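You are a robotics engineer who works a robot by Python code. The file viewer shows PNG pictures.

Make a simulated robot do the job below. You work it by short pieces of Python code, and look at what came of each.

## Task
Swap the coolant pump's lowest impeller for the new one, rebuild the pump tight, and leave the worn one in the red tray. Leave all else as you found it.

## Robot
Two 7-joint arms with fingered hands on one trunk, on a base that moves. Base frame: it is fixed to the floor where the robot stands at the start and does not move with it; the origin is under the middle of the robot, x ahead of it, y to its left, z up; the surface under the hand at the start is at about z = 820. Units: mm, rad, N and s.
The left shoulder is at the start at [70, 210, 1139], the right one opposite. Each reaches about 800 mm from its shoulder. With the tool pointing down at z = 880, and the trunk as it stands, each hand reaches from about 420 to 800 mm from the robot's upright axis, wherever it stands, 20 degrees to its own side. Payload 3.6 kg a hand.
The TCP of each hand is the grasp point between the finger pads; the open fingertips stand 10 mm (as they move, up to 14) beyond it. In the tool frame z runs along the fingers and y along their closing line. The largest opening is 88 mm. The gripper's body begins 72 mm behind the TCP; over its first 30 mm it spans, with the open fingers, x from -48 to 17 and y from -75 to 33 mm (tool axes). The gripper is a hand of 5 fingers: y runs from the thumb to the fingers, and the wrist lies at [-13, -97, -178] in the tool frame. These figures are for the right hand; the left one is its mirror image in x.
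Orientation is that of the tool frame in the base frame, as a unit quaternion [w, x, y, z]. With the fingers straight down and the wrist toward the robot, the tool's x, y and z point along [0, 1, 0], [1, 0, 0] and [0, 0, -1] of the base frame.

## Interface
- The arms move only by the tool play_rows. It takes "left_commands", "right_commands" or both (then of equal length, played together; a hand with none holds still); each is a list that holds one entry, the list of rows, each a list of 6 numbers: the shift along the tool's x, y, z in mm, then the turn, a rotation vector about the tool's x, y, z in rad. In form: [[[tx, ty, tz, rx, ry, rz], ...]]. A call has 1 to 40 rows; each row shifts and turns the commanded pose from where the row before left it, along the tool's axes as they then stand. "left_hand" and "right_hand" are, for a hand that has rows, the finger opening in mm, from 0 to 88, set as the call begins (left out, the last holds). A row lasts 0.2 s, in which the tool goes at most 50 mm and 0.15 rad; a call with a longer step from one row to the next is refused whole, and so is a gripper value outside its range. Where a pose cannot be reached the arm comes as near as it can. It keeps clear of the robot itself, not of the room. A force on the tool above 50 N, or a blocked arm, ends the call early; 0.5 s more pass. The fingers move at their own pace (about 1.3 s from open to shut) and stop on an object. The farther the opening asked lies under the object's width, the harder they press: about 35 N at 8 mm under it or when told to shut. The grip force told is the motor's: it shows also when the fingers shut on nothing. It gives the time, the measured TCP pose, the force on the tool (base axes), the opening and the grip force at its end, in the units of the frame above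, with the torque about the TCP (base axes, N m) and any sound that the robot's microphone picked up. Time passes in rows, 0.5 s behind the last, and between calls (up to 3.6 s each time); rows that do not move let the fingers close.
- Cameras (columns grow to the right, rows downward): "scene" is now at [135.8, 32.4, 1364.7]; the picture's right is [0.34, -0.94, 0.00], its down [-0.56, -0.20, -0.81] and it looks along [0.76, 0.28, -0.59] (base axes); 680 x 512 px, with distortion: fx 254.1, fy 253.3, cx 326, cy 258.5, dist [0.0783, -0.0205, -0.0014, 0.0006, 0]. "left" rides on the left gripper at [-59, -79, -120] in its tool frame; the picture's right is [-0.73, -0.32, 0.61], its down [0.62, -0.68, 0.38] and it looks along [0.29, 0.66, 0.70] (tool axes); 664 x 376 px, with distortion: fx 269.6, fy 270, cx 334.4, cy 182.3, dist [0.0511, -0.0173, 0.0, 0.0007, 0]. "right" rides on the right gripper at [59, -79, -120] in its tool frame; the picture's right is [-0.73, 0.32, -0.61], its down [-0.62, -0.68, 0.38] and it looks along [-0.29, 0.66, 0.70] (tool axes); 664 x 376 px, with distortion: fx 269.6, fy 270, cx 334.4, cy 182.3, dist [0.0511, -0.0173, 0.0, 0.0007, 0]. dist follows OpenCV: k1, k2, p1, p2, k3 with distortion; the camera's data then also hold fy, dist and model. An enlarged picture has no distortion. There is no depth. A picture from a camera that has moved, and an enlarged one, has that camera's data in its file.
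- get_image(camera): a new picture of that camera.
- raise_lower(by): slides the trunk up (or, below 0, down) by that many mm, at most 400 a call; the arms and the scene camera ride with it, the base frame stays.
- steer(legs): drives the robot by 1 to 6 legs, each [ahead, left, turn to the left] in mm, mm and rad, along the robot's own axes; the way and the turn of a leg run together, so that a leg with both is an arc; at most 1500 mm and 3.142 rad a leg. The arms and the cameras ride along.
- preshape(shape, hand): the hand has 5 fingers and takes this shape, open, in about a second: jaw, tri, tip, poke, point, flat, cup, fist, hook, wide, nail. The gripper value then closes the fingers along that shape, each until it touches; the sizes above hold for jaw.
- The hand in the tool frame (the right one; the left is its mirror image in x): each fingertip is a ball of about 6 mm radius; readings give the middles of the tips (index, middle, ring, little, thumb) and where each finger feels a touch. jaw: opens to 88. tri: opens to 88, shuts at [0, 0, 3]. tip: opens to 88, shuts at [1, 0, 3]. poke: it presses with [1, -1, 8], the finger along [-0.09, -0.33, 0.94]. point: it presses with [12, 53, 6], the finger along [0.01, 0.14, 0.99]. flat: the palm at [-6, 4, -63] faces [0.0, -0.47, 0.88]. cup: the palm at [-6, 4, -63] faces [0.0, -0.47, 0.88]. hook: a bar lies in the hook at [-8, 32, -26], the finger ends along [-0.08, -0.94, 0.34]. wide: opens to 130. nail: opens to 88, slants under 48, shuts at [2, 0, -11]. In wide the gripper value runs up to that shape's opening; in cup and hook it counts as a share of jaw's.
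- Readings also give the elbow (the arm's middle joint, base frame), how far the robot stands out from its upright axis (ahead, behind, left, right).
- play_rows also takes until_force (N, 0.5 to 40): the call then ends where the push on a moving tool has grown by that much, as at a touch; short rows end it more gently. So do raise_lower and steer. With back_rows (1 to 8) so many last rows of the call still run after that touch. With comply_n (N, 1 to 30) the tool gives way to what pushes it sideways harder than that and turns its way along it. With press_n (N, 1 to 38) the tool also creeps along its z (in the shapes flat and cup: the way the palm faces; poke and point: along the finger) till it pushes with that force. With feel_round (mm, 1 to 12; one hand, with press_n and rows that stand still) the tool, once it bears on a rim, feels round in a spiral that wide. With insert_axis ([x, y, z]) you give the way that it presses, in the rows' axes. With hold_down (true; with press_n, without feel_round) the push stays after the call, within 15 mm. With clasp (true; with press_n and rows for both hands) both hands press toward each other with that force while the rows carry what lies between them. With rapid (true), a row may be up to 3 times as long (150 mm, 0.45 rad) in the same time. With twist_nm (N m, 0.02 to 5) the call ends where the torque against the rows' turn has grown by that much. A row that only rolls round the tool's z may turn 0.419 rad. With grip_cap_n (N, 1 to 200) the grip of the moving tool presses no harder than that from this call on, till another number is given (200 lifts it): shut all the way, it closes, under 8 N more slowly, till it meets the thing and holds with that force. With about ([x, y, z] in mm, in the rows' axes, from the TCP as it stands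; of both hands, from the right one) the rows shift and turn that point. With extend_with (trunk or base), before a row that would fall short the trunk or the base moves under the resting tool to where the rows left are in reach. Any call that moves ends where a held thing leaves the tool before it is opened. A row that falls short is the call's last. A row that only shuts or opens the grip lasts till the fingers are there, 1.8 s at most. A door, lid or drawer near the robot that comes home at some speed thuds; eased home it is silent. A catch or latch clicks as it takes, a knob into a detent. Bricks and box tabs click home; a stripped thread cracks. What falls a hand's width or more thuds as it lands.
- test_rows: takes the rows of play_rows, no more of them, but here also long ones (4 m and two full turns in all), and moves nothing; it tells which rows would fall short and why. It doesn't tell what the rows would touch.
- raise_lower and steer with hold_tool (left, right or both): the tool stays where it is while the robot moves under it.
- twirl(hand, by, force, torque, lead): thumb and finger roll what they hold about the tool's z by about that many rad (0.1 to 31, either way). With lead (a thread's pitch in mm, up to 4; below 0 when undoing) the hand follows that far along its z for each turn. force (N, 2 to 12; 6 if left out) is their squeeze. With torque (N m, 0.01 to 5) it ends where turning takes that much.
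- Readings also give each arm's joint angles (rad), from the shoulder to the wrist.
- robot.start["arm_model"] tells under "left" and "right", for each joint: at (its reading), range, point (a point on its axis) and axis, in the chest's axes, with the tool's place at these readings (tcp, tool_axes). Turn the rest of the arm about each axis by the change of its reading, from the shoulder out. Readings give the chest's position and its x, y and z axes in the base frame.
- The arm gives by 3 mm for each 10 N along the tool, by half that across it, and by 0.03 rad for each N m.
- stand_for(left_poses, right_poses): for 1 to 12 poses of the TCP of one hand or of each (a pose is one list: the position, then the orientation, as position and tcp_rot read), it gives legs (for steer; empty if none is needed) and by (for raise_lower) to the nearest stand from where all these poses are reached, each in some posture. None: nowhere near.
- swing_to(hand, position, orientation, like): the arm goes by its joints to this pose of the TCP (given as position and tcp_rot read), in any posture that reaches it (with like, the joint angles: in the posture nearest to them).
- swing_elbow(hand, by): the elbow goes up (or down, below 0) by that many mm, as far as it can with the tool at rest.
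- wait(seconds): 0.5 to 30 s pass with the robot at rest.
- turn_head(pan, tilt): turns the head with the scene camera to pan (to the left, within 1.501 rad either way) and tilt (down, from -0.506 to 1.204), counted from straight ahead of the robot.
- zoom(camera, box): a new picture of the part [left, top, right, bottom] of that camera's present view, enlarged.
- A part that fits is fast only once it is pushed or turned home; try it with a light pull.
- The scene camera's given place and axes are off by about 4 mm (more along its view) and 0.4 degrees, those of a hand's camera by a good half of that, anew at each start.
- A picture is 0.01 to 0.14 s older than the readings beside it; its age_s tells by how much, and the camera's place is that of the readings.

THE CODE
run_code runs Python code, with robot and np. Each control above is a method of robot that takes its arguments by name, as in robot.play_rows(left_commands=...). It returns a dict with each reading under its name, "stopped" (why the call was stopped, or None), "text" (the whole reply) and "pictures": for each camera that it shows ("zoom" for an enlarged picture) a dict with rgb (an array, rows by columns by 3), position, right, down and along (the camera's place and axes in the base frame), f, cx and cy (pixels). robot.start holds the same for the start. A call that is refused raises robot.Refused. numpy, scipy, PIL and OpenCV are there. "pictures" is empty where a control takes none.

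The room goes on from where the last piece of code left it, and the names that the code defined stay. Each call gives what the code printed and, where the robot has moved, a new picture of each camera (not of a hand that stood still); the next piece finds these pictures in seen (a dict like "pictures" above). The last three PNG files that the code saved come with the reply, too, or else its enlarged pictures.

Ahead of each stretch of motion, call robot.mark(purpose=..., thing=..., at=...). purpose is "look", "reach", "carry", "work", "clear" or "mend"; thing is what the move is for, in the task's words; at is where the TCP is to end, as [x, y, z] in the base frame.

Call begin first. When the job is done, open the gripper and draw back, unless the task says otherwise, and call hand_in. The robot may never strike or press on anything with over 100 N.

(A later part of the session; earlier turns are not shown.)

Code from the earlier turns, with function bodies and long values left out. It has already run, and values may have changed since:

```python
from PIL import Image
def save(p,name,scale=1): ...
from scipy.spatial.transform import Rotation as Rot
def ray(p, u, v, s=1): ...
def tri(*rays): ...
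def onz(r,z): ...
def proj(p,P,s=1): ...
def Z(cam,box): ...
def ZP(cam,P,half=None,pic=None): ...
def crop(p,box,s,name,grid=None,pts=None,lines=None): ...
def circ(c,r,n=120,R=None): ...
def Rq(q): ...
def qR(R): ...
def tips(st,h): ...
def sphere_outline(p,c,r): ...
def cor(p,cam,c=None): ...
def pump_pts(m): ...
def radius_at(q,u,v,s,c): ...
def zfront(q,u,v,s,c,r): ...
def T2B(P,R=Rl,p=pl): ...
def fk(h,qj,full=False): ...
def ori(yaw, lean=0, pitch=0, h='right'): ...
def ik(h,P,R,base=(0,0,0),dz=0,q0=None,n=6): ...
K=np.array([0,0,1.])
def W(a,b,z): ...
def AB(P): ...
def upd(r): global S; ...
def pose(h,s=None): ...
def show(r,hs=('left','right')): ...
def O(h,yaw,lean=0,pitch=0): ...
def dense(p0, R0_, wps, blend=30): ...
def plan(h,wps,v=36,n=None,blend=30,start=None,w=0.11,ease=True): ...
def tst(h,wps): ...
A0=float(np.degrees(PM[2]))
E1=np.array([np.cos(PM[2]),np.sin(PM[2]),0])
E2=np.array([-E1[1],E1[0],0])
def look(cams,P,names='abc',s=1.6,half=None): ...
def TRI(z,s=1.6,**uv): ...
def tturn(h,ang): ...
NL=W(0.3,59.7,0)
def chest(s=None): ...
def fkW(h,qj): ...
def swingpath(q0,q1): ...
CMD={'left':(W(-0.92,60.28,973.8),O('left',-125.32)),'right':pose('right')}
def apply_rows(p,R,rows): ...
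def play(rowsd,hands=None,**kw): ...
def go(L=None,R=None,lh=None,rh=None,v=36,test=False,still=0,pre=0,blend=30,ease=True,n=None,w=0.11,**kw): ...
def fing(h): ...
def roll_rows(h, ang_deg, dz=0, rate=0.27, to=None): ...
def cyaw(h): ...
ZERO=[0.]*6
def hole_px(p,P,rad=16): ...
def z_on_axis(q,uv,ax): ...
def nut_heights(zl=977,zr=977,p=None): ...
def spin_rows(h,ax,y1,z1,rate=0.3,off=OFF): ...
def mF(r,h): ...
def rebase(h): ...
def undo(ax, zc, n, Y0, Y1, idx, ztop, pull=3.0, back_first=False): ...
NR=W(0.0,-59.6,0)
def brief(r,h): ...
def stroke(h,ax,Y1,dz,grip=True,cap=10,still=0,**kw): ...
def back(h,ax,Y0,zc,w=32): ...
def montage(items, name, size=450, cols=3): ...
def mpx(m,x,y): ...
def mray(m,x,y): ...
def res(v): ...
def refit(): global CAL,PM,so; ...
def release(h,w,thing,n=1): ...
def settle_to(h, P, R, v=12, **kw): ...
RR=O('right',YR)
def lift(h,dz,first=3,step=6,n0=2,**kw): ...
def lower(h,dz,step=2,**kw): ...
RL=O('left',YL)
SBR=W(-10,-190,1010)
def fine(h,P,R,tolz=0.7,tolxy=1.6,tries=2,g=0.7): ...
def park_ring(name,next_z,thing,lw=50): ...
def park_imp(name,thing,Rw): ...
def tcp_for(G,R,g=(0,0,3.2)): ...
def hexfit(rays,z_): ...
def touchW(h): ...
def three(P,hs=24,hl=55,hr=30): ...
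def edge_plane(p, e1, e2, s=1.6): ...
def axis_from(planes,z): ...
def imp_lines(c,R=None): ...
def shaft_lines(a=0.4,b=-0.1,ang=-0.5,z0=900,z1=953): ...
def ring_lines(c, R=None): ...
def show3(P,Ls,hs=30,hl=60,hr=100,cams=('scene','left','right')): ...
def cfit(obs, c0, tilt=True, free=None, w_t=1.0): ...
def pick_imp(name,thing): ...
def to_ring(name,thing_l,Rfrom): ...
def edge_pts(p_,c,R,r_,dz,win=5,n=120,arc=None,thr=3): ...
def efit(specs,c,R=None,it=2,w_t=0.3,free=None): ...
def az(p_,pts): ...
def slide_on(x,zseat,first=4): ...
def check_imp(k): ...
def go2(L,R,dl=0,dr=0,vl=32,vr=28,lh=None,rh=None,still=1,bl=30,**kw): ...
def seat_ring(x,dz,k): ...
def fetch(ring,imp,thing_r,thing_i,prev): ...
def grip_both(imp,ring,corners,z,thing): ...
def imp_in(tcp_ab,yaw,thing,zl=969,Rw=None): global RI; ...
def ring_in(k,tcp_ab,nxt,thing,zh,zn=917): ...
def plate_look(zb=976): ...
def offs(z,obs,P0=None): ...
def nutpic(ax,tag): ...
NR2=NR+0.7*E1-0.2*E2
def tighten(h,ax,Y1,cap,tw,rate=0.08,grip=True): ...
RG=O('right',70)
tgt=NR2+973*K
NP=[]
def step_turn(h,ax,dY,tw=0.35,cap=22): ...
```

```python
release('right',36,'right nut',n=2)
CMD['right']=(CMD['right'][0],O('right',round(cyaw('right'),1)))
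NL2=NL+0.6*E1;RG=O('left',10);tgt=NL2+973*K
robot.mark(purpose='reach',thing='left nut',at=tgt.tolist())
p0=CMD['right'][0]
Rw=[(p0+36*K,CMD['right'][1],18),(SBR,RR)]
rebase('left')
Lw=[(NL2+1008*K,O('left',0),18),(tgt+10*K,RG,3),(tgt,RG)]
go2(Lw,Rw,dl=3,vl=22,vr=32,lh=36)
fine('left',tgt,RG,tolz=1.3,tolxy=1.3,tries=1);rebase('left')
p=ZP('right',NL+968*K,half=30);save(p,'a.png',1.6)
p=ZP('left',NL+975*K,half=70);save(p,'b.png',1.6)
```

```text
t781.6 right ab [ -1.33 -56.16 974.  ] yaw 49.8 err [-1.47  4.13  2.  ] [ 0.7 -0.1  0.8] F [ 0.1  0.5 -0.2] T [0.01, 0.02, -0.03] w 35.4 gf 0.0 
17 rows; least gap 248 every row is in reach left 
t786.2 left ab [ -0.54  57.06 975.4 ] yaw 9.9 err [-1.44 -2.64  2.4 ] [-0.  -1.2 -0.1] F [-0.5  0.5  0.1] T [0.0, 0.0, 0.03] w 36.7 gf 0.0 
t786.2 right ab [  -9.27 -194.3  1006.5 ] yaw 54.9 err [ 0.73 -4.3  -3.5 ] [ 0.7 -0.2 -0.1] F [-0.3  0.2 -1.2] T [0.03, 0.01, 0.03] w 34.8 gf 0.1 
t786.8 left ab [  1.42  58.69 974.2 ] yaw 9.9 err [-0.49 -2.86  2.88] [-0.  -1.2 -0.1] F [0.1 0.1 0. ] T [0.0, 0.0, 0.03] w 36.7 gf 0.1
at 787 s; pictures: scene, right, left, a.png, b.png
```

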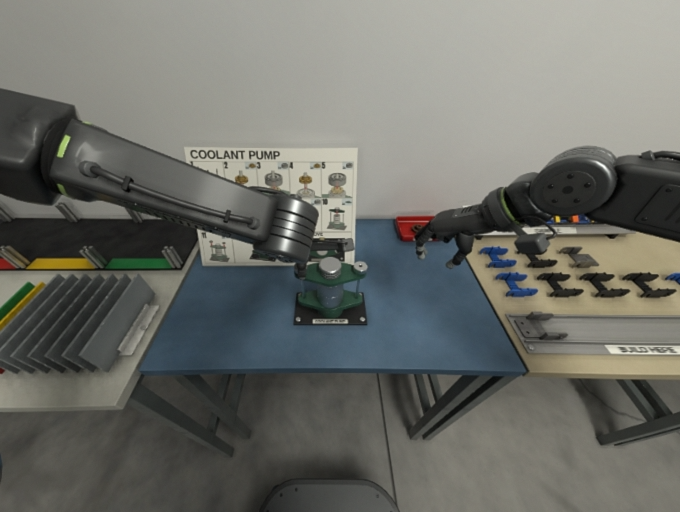

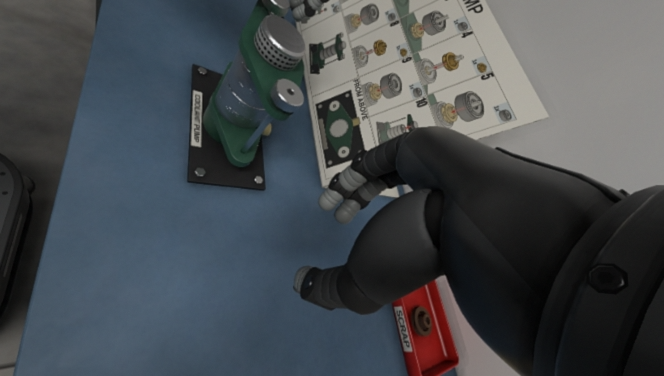

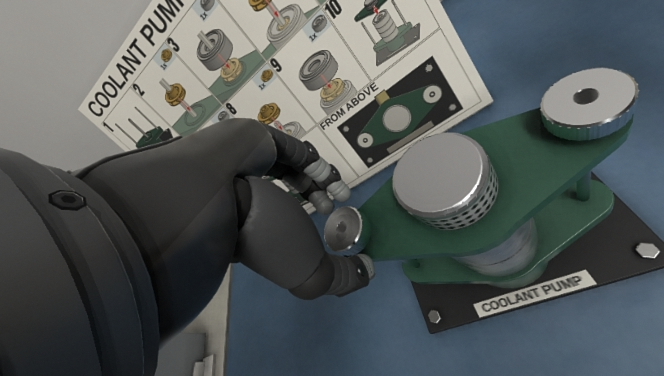

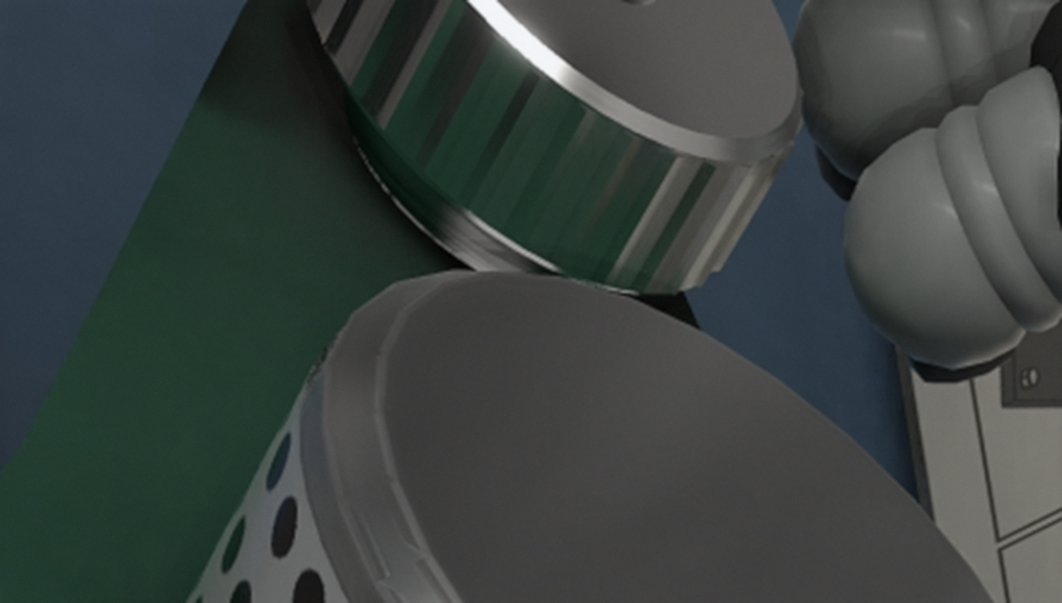

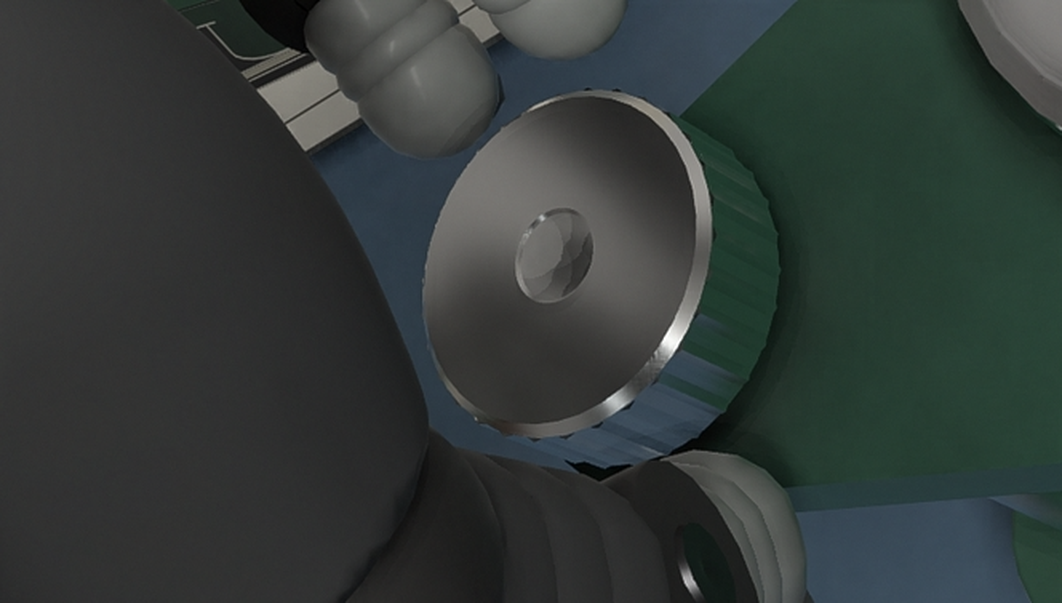

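```python
robot.mark(purpose='work',thing='left nut',at=tgt.tolist())
R_=CMD['left'][1]
r=play({'left':[np.r_[R_.T@(-0.8*K+0.5*E2),0,0,0],ZERO]},{'left':0},grip_cap_n=22);fing('left')
def nutpic2(tag=0):
    p_=cor(ZP('right',NL+968*K,half=30),'right');NP.append((p_,NL+968*K,170));return p_
NP=[];nutpic2()
_np=nutpic;nutpic=lambda ax,tag:nutpic2()
r=step_turn('left',NL2,-24,tw=0.13)
m=montage(NP,'a.png',cols=3,size=500)
```

```text
t788.4 left ab [  1.37  60.41 972.8 ] yaw 9.9 err [-0.05  1.23 -0.6 ] [-0.  -1.2 -0.1] F [-0.6 -0.2  0.8] T [0.02, -0.03, -0.02] w 18.4 gf 21.7 
  tips [[-9.3, 14.7, 2.6], [9.0, 15.0, 2.4], [21.1, -5.8, -50.2], [29.3, -7.3, -55.2], [-0.2, -16.5, 1.6]] touch [[-7.4, 11.7, 2.9], [6.6, 11.8, 3.1], None, None, [-0.6, -12.2, 1.6]]
t790.1 left ab [  2.41  61.27 972.7 ] yaw -3.9 err [0. 0. 0.] [0. 0. 0.] F [-0.4  3.9 -0.7] T [0.04, 0.0, 0.16] w 16.8 gf 21.8 ['stopped in row 5 (left hand): the torque grew by the amount asked; the commanded pose is now the measured one']
  tips [[-7.2, 15.4, 2.6], [7.8, 12.7, 3.3], [21.0, -4.2, -54.8], [31.0, -3.7, -59.7], [-2.2, -15.1, 1.9]] touch [[-7.4, 11.4, 3.2], [5.2, 11.4, 5.7], None, None, [-3.0, -12.9, 1.8]]
at 790 s; pictures: scene, left, a.png
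```

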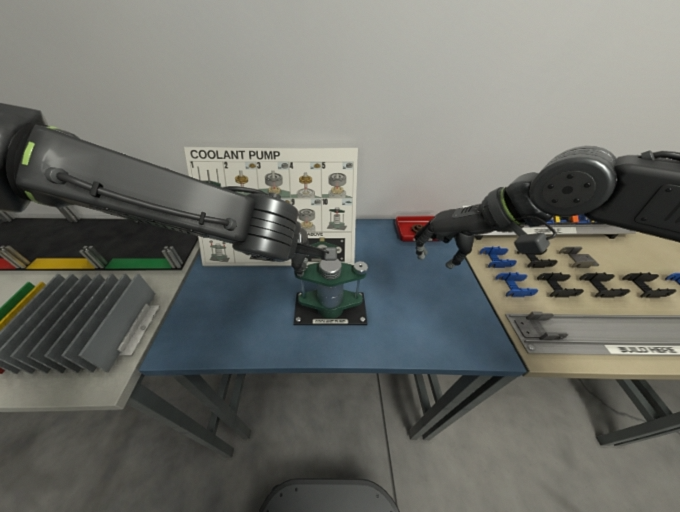

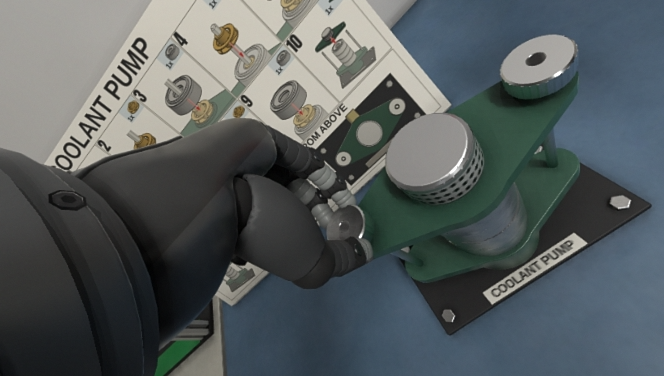

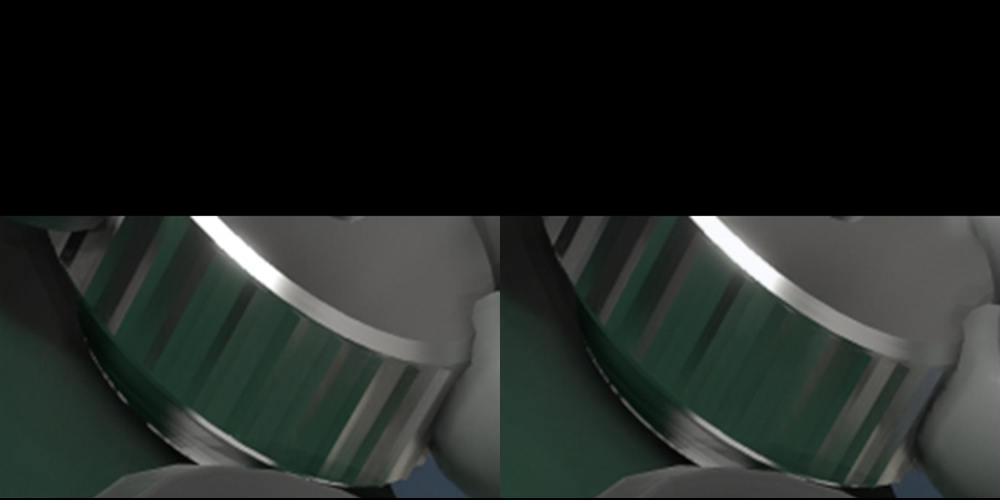

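```python
r=step_turn('left',NL2,-10,cap=30)
m=montage(NP,'a.png',cols=3,size=500)
```

```text
t791.3 left ab [  2.17  61.71 973.4 ] yaw -13.4 err [-0.49  0.73  0.7 ] [-0.1 -0.2  0.4] F [-0.8  0.8 -0.7] T [0.02, -0.09, 0.19] w 14.6 gf 30.4 
  tips [[-9.8, 12.7, 2.5], [6.8, 14.7, 2.6], [21.0, -4.2, -54.8], [31.0, -3.7, -59.7], [-0.3, -16.8, 1.8]] touch [[-9.2, 11.2, 2.6], [5.9, 12.5, 5.4], None, None, [0.0, -12.8, 2.6]]
at 791 s; pictures: scene, left, a.png
```

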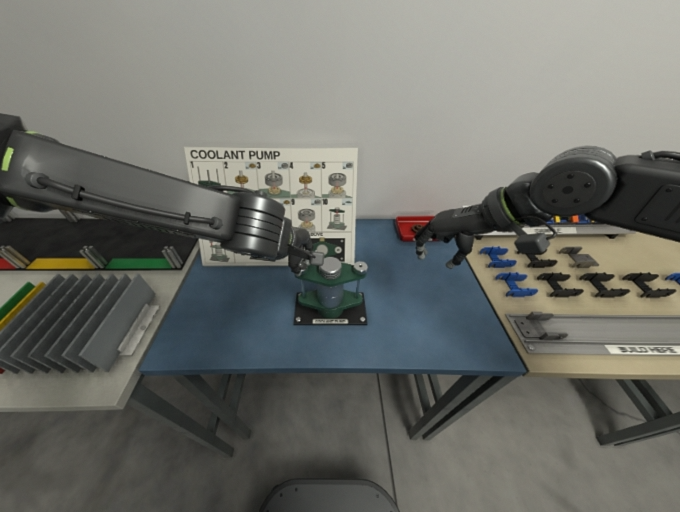

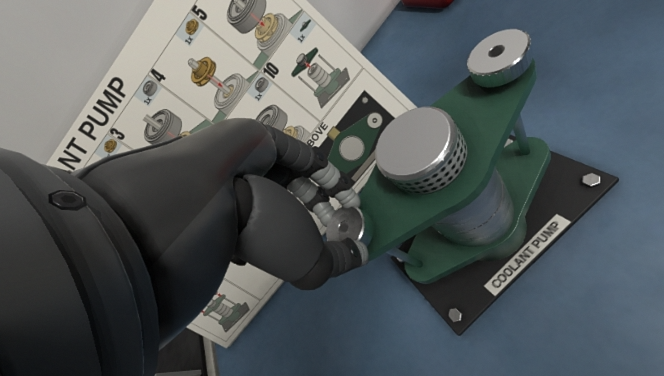

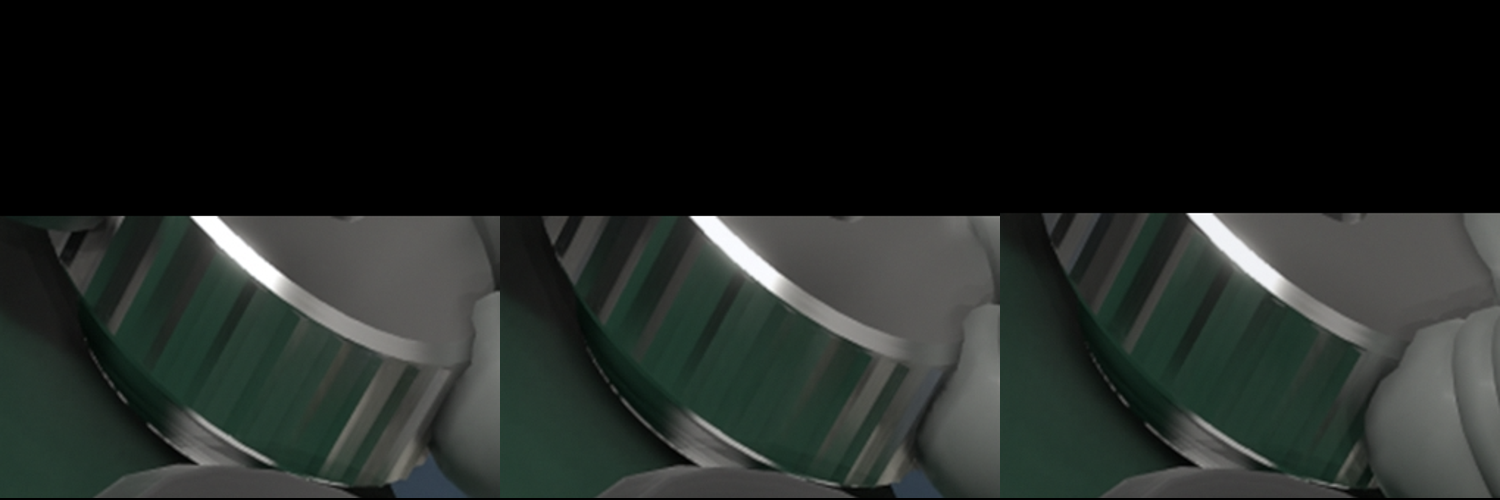

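```python
r=step_turn('left',NL2,-11,cap=32)
m=montage(NP[-3:],'a.png',cols=3,size=500)
```

```text
t792.5 left ab [  1.59  59.87 973.  ] yaw -24.6 err [-1.28 -0.75  0.3 ] [-0.2 -0.3  0.3] F [-3.5 -2.6  0. ] T [-0.06, -0.07, 0.18] w 13.9 gf 32.5 
  tips [[-8.2, 13.5, 2.9], [7.4, 14.9, 3.0], [21.0, -4.2, -54.8], [31.0, -3.7, -59.7], [0.5, -15.7, 1.9]] touch [[-6.9, 10.8, 2.5], [6.4, 12.7, 3.2], None, None, [1.0, -13.3, 2.3]]
at 792 s; pictures: scene, left, a.png
```

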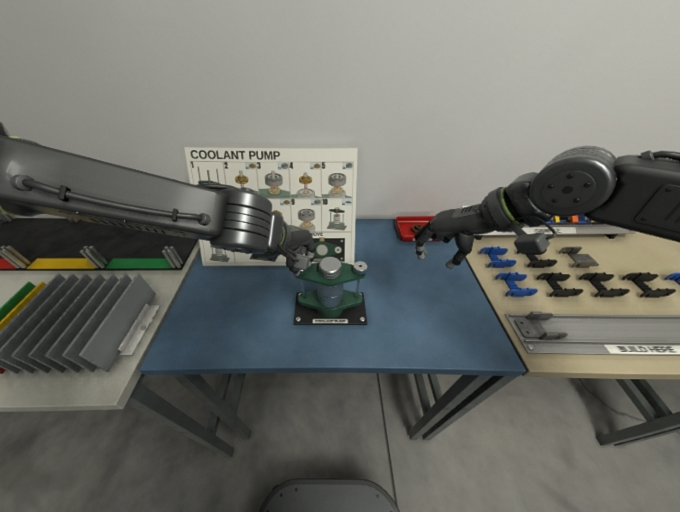

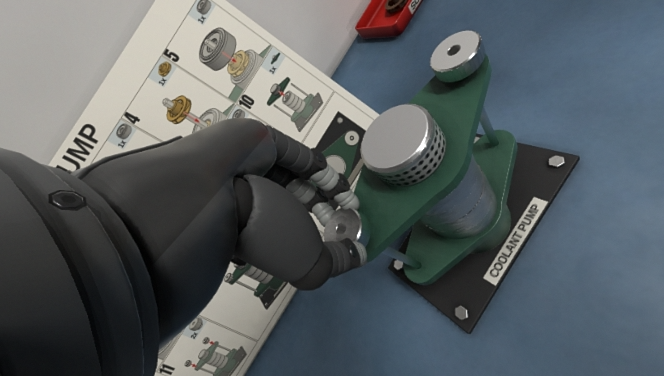

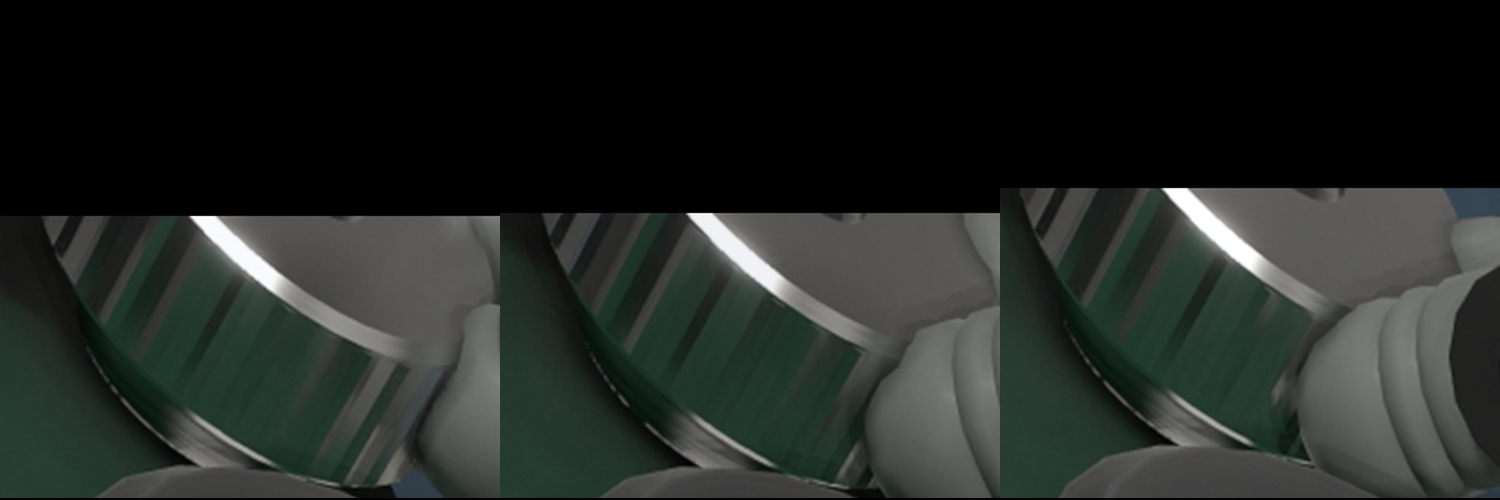

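```python
nutpic=_np;NP=[];nutpic(NL,0)
for k in range(3):
    r=step_turn('left',NL2,-12,tw=0.1,cap=32)
    tz=r['left_torque'][2];th=r['left_fingertips'][4]
    print([l for l in r['text'].split('\n') if 'sound' in l.lower()])
    if r['stopped'] or tz>0.235 or abs(th[0])>3.5 or r['left_grip_width']<11 or tz<0.1: break
m=montage(NP,'a.png',cols=4,size=400)
```

```text
t793.6 left ab [  1.3   59.92 973.3 ] yaw -36.7 err [-1.72 -0.28  0.6 ] [-0.1  0.2  0.1] F [-4.3 -0.3 -1.2] T [0.05, -0.05, 0.04] w 14.1 gf 32.4 
  tips [[-8.2, 13.5, 2.9], [8.4, 13.8, 3.1], [21.0, -4.2, -54.8], [31.0, -3.7, -59.7], [-2.7, -16.5, 2.0]] touch [[-6.6, 9.9, 2.7], [6.8, 9.8, 3.6], None, None, [-2.4, -12.6, 1.8]]
[]
at 794 s; pictures: scene, left, a.png
```

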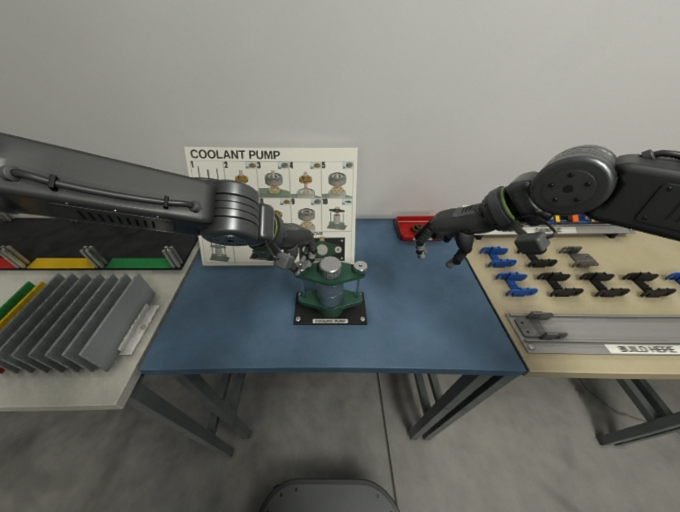

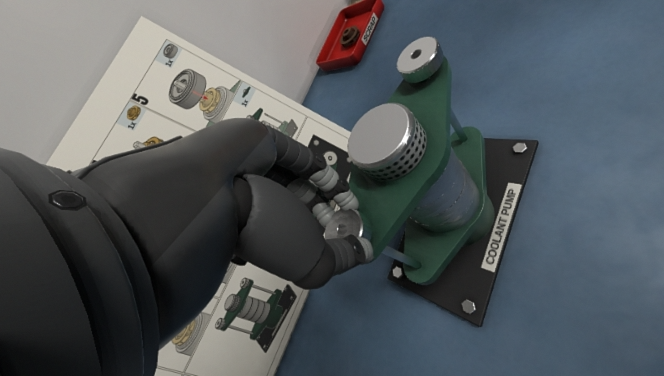

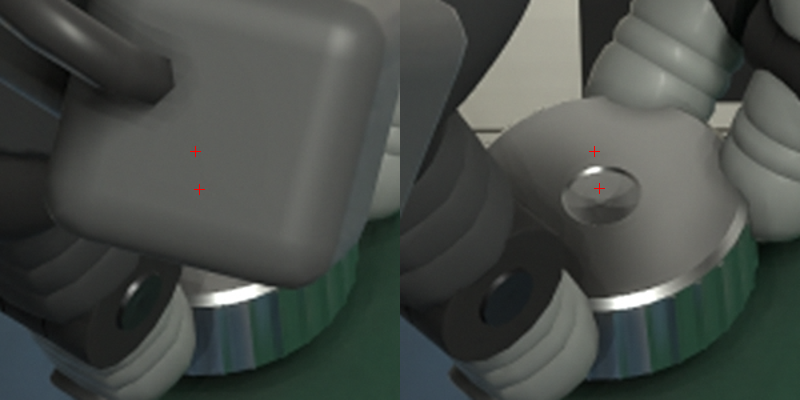

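```python
print(r['text'])
zr=ZP('right',NL+968*K,half=30);save(zr,'a.png',1.6)
zs_=ZP('scene',W(0,0,940),half=50);save(zs_,'b.png',1.6)
zl_=ZP('left',NL+975*K,half=50);save(zl_,'c.png',1.6)
```

```text
time: 793.6
left_position: [589.0, 231.9, 973.3]
left_tcp_rot: [0.009, 0.858, 0.513, 0.004]
left_force: [-4.2, -0.9, -1.2]
left_torque: [0.05, -0.05, 0.04]
left_grip_width: 14.1
left_finger_force: 32.4
left_shape: tri
left_fingertips: [[-8.2, 13.5, 2.9], [8.4, 13.8, 3.1], [21.0, -4.2, -54.8], [31.0, -3.7, -59.7], [-2.7, -16.5, 2.0]]
left_touch: [[-6.6, 9.9, 2.7], [6.8, 9.8, 3.6], -, -, [-2.4, -12.6, 1.8]]
left_joint angles: [2.145, 0.639, -2.196, 2.107, 1.237, -0.665, 1.025]
left_elbow: [362.9, 517.3, 1262.8]
right_position: [615.3, -22.1, 1007.2]
right_tcp_rot: [0.0, 0.23, 0.973, 0.006]
right_force: [0.7, -1.1, 0.6]
right_torque: [0.02, -0.01, 0.01]
right_grip_width: 34.8
right_finger_force: 0.0
right_shape: tri
right_fingertips: [[7.4, 23.9, 4.8], [-6.6, 24.2, 3.8], [-20.8, -7.0, -46.9], [-29.6, -6.8, -51.3], [0.2, -24.7, 2.2]]
right_joint angles: [2.129, 1.145, -2.079, 2.037, 1.887, -0.831, -0.183]
right_elbow: [393.2, -338.5, 1206.0]
left joints allow a turn about the tool's z of: [0.175, -2.269]
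trunk travel left (down, up): [-673.0, 267.0]
robot x, y, heading: [121.7, 106.0, 0.144]
stands out: [527.0, 267.0, 447.0, 553.0]
chest position: [124.1, 105.8, 1136.7]
chest axes: [[0.9896, 0.1438, -0.0018], [-0.1438, 0.9896, 0.0008], [0.0019, -0.0006, 1.0]]
head pan, tilt: [0.002, 0.799]
at 794 s; pictures: a.png, b.png, c.png
```

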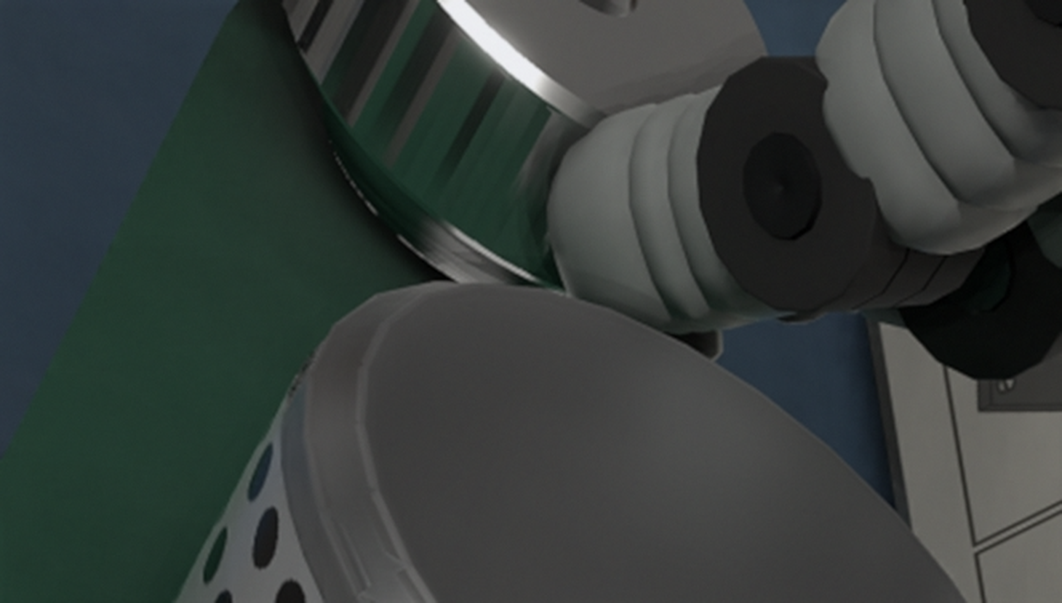

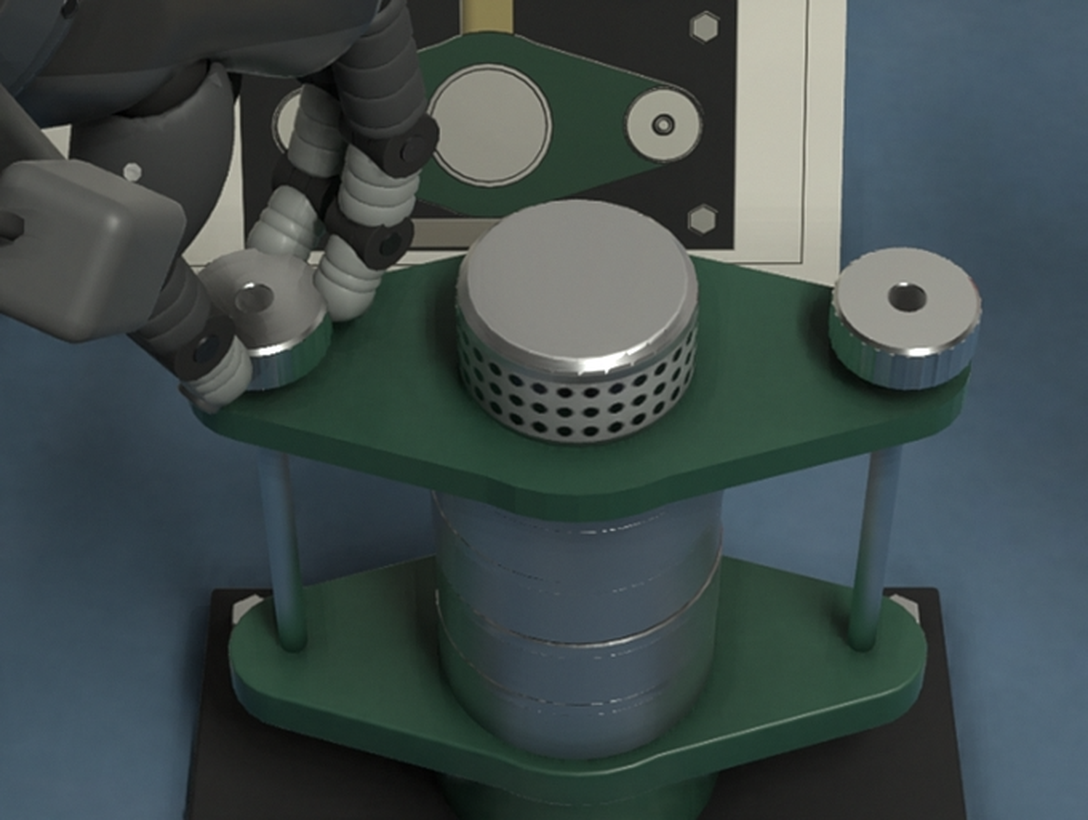

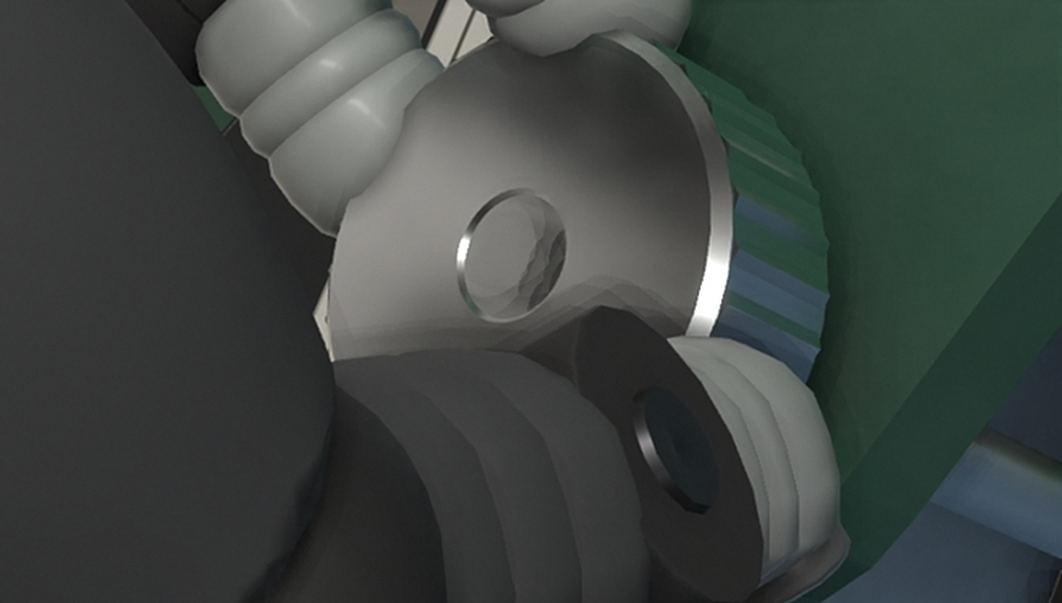

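```python
KN=[]
def knurl():
    a=cor(ZP('right',NL+968*K,half=30),'right');b=cor(ZP('scene',NL+972*K,half=18),'scene');KN.append((a,b))
def nutpic(ax,tag): knurl()
knurl()
for k in range(3):
    r=step_turn('left',NL2,-4,tw=0.2,cap=32)
    if r['stopped'] or r['left_grip_width']<11: break
ims=[Image.fromarray(a['rgb']).crop((150,0,400,200)).resize((400,320),Image.BICUBIC) for a,b in KN]
ims2=[Image.fromarray(b['rgb']).crop((330,280,530,400)).resize((400,240),Image.BICUBIC) for a,b in KN]
M=Image.new('RGB',(400*len(ims),560))
for k in range(len(ims)): M.paste(ims[k],(400*k,0));M.paste(ims2[k],(400*k,320))
M.save('a.png')
```

```text
t794.5 left ab [  1.64  60.17 973.3 ] yaw -40.5 err [-1.41  0.13  0.6 ] [0.  0.2 0.4] F [-4.  -1.8 -0.7] T [0.02, -0.08, 0.2] w 13.8 gf 31.5 
  tips [[-8.2, 13.5, 2.9], [6.4, 13.7, 3.2], [21.0, -4.2, -54.8], [31.0, -3.7, -59.7], [-4.1, -16.0, 2.1]] touch [[-7.2, 10.4, 2.5], [3.9, 11.9, 4.7], None, None, [-2.5, -13.3, 1.6]]
t795.3 left ab [  1.51  59.99 973.3 ] yaw -44.3 err [-1.56  0.09  0.6 ] [0.  0.  0.5] F [-4.8 -0.4 -0.6] T [0.0, -0.09, 0.27] w 13.8 gf 31.9 
  tips [[-8.2, 13.5, 2.9], [6.4, 13.7, 3.2], [21.0, -4.2, -54.8], [31.0, -3.7, -59.7], [-4.1, -16.0, 2.1]] touch [[-6.5, 10.1, 3.3], [4.1, 12.1, 4.5], None, None, [-3.3, -13.0, 2.3]]
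t796.2 left ab [  0.77  59.79 973.1 ] yaw -48.6 err [-2.3   0.05  0.4 ] [ 0.1 -0.1  0.3] F [-6.8 -0.3  0.1] T [0.04, -0.05, 0.22] w 13.8 gf 32.5 
  tips [[-10.1, 11.9, 3.3], [5.9, 14.5, 2.8], [21.0, -4.2, -54.8], [31.0, -3.7, -59.7], [-2.1, -15.8, 2.2]] touch [[-7.7, 9.5, 3.5], [4.5, 11.4, 4.5], None, None, [-1.1, -12.6, 2.1]]
at 796 s; pictures: scene, left, a.png
```

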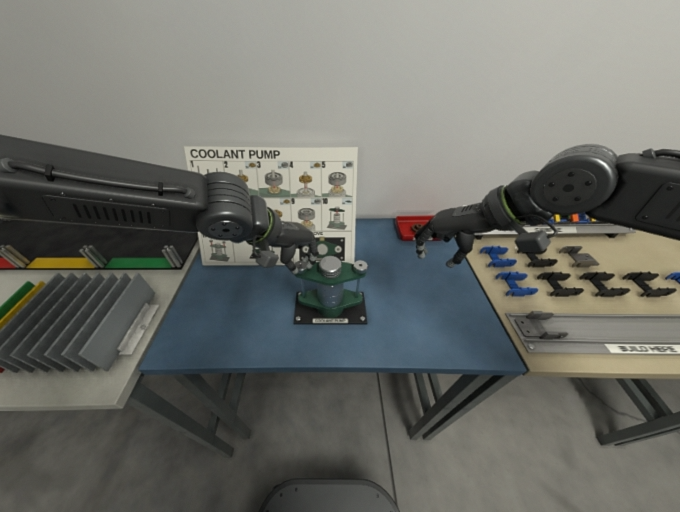

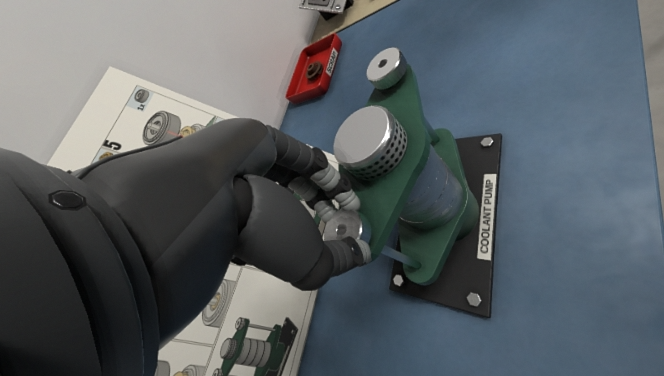

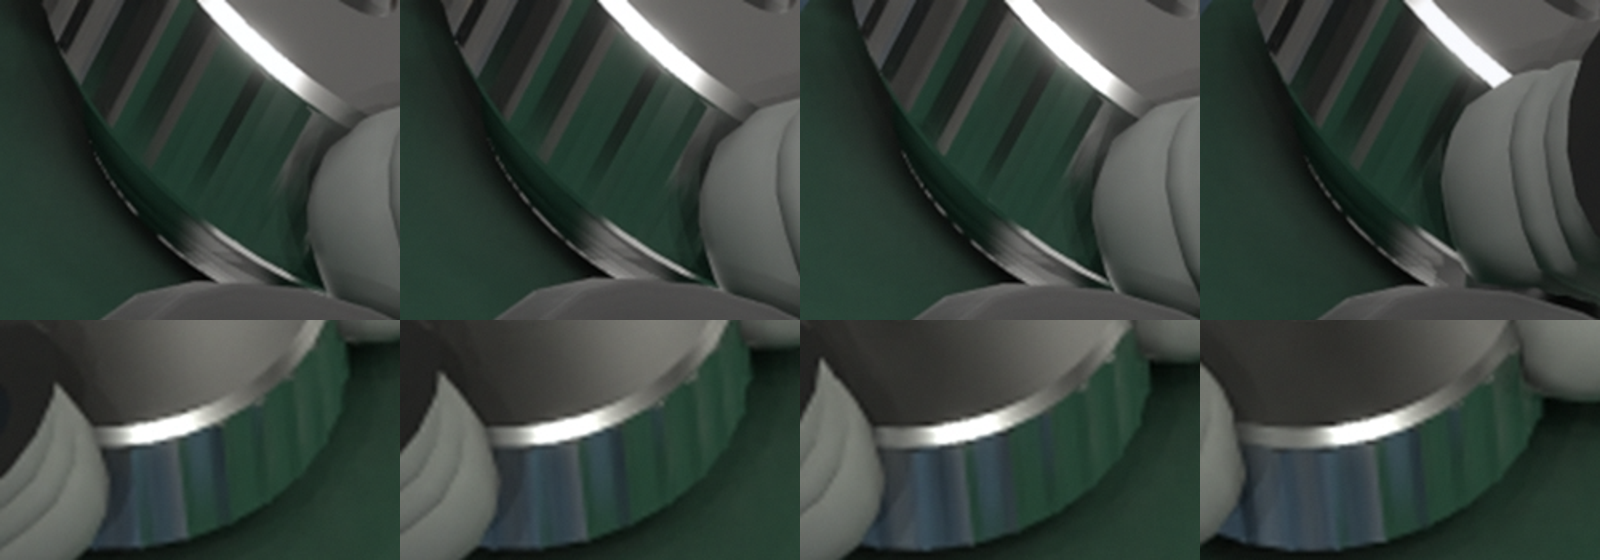

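```python
release('left',36,'left nut',n=2)
CMD['left']=(CMD['left'][0],O('left',round(cyaw('left'),1)))
endL=W(-30,205,1020)
robot.mark(purpose='clear',thing='coolant pump',at=endL.tolist())
p0=CMD['left'][0];rebase('right')
Lw=[(p0+40*K,CMD['left'][1],20),(endL,RL)]
Rw=[(W(-30,-205,1020),RR)]
t=go(Lw,Rw,v=30,test=True)
if 'fall short' not in t['text']: go(Lw,Rw,v=30,rh=70)
play({'left':[ZERO]},{'left':70})
nh,p_=nut_heights();print('nut heights',nh)
zs_=ZP('scene',W(0,0,925),half=55);save(zs_,'a.png',1.6)
zl_=ZP('left',W(0,0,915),half=85);save(zl_,'b.png',1.6)
zr=ZP('right',W(0,0,915),half=85);save(zr,'c.png',1.6)
```

```text
t798.2 left ab [  0.94  59.57 971.4 ] yaw -48.6 err [-2.13 -0.18 -1.3 ] [-0.  -0.1  0.3] F [-1.1 -0.8  0.3] T [-0.04, -0.01, 0.02] w 36.4 gf 0.1 
8 every row is in reach
left 
t801.1 left ab [ -30.05  205.83 1018.3 ] yaw -54.9 err [-0.05  0.83 -1.7 ] [-1.  -1.   0.1] F [-0.1 -0.1  0.3] T [0.0, -0.02, 0.02] w 36.1 gf 0.1 
t801.1 right ab [ -31.04 -204.71 1020.2 ] yaw 54.9 err [-1.04  0.29  0.2 ] [ 0.7 -0.2 -0.1] F [-0.4  0.7  0.8] T [0.0, -0.01, 0.02] w 71.3 gf 0.0 
t801.9 left ab [ -30.03  205.93 1018.2 ] yaw -54.9 err [-0.03  0.93 -1.8 ] [-1.  -1.   0.1] F [-0.2  0.2  0.3] T [0.01, -0.02, 0.01] w 69.3 gf 0.1 
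nut heights [976.51 976.96]
at 802 s; pictures: scene, right, left, a.png, b.png, c.png
```

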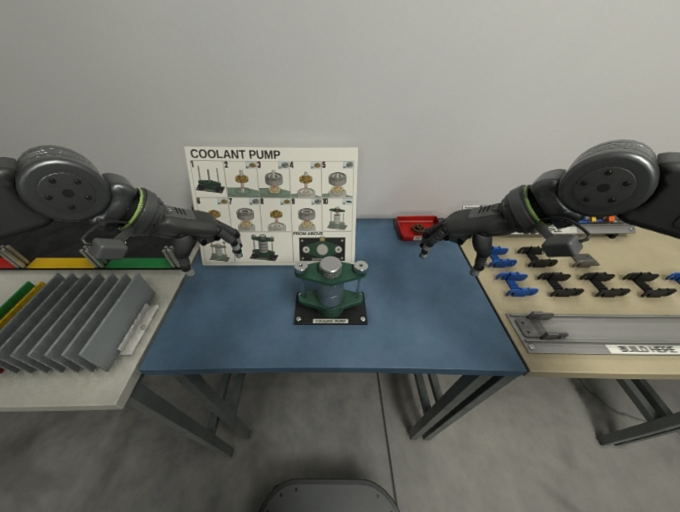

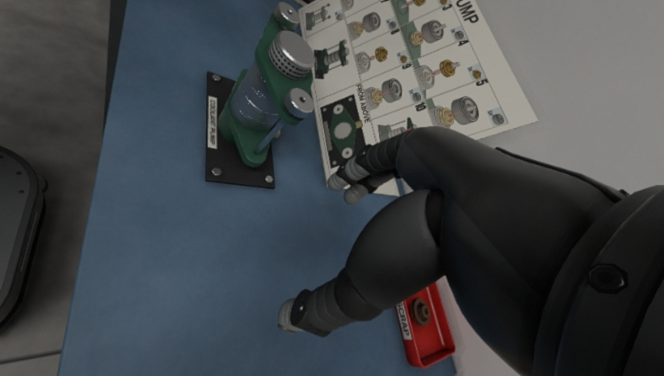

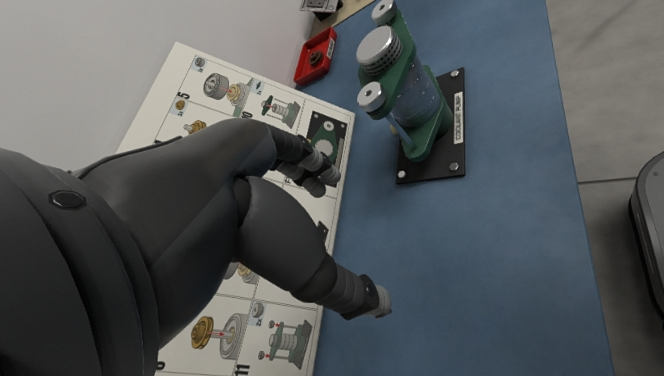

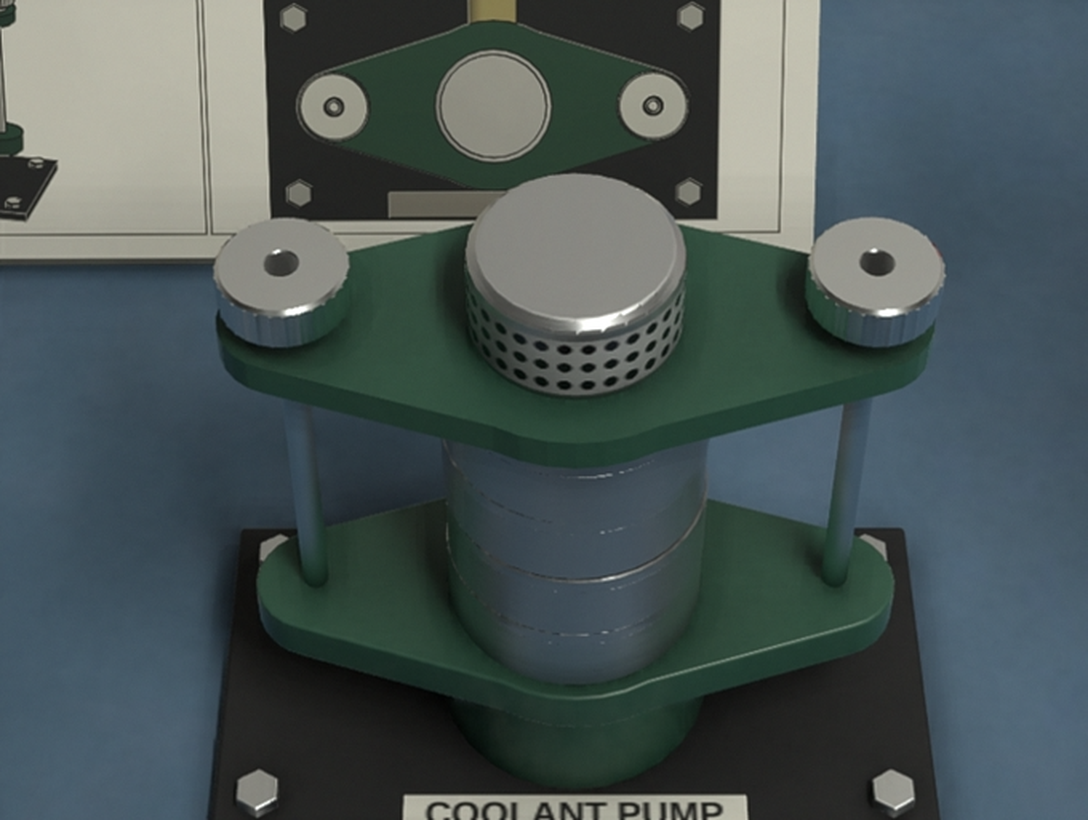

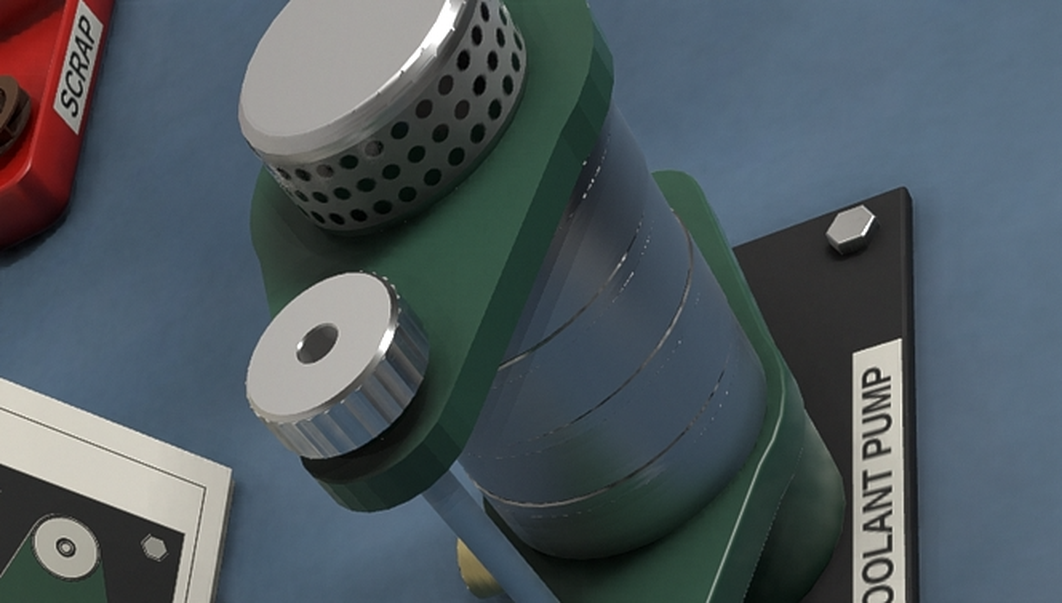

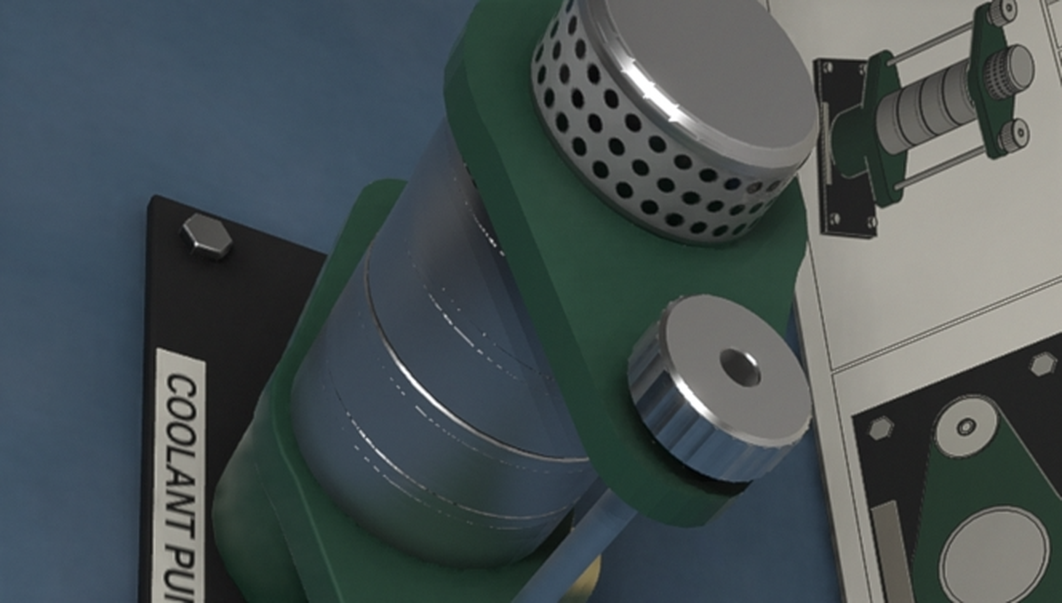

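Request:
hand_in()

```text
Handed in.
```

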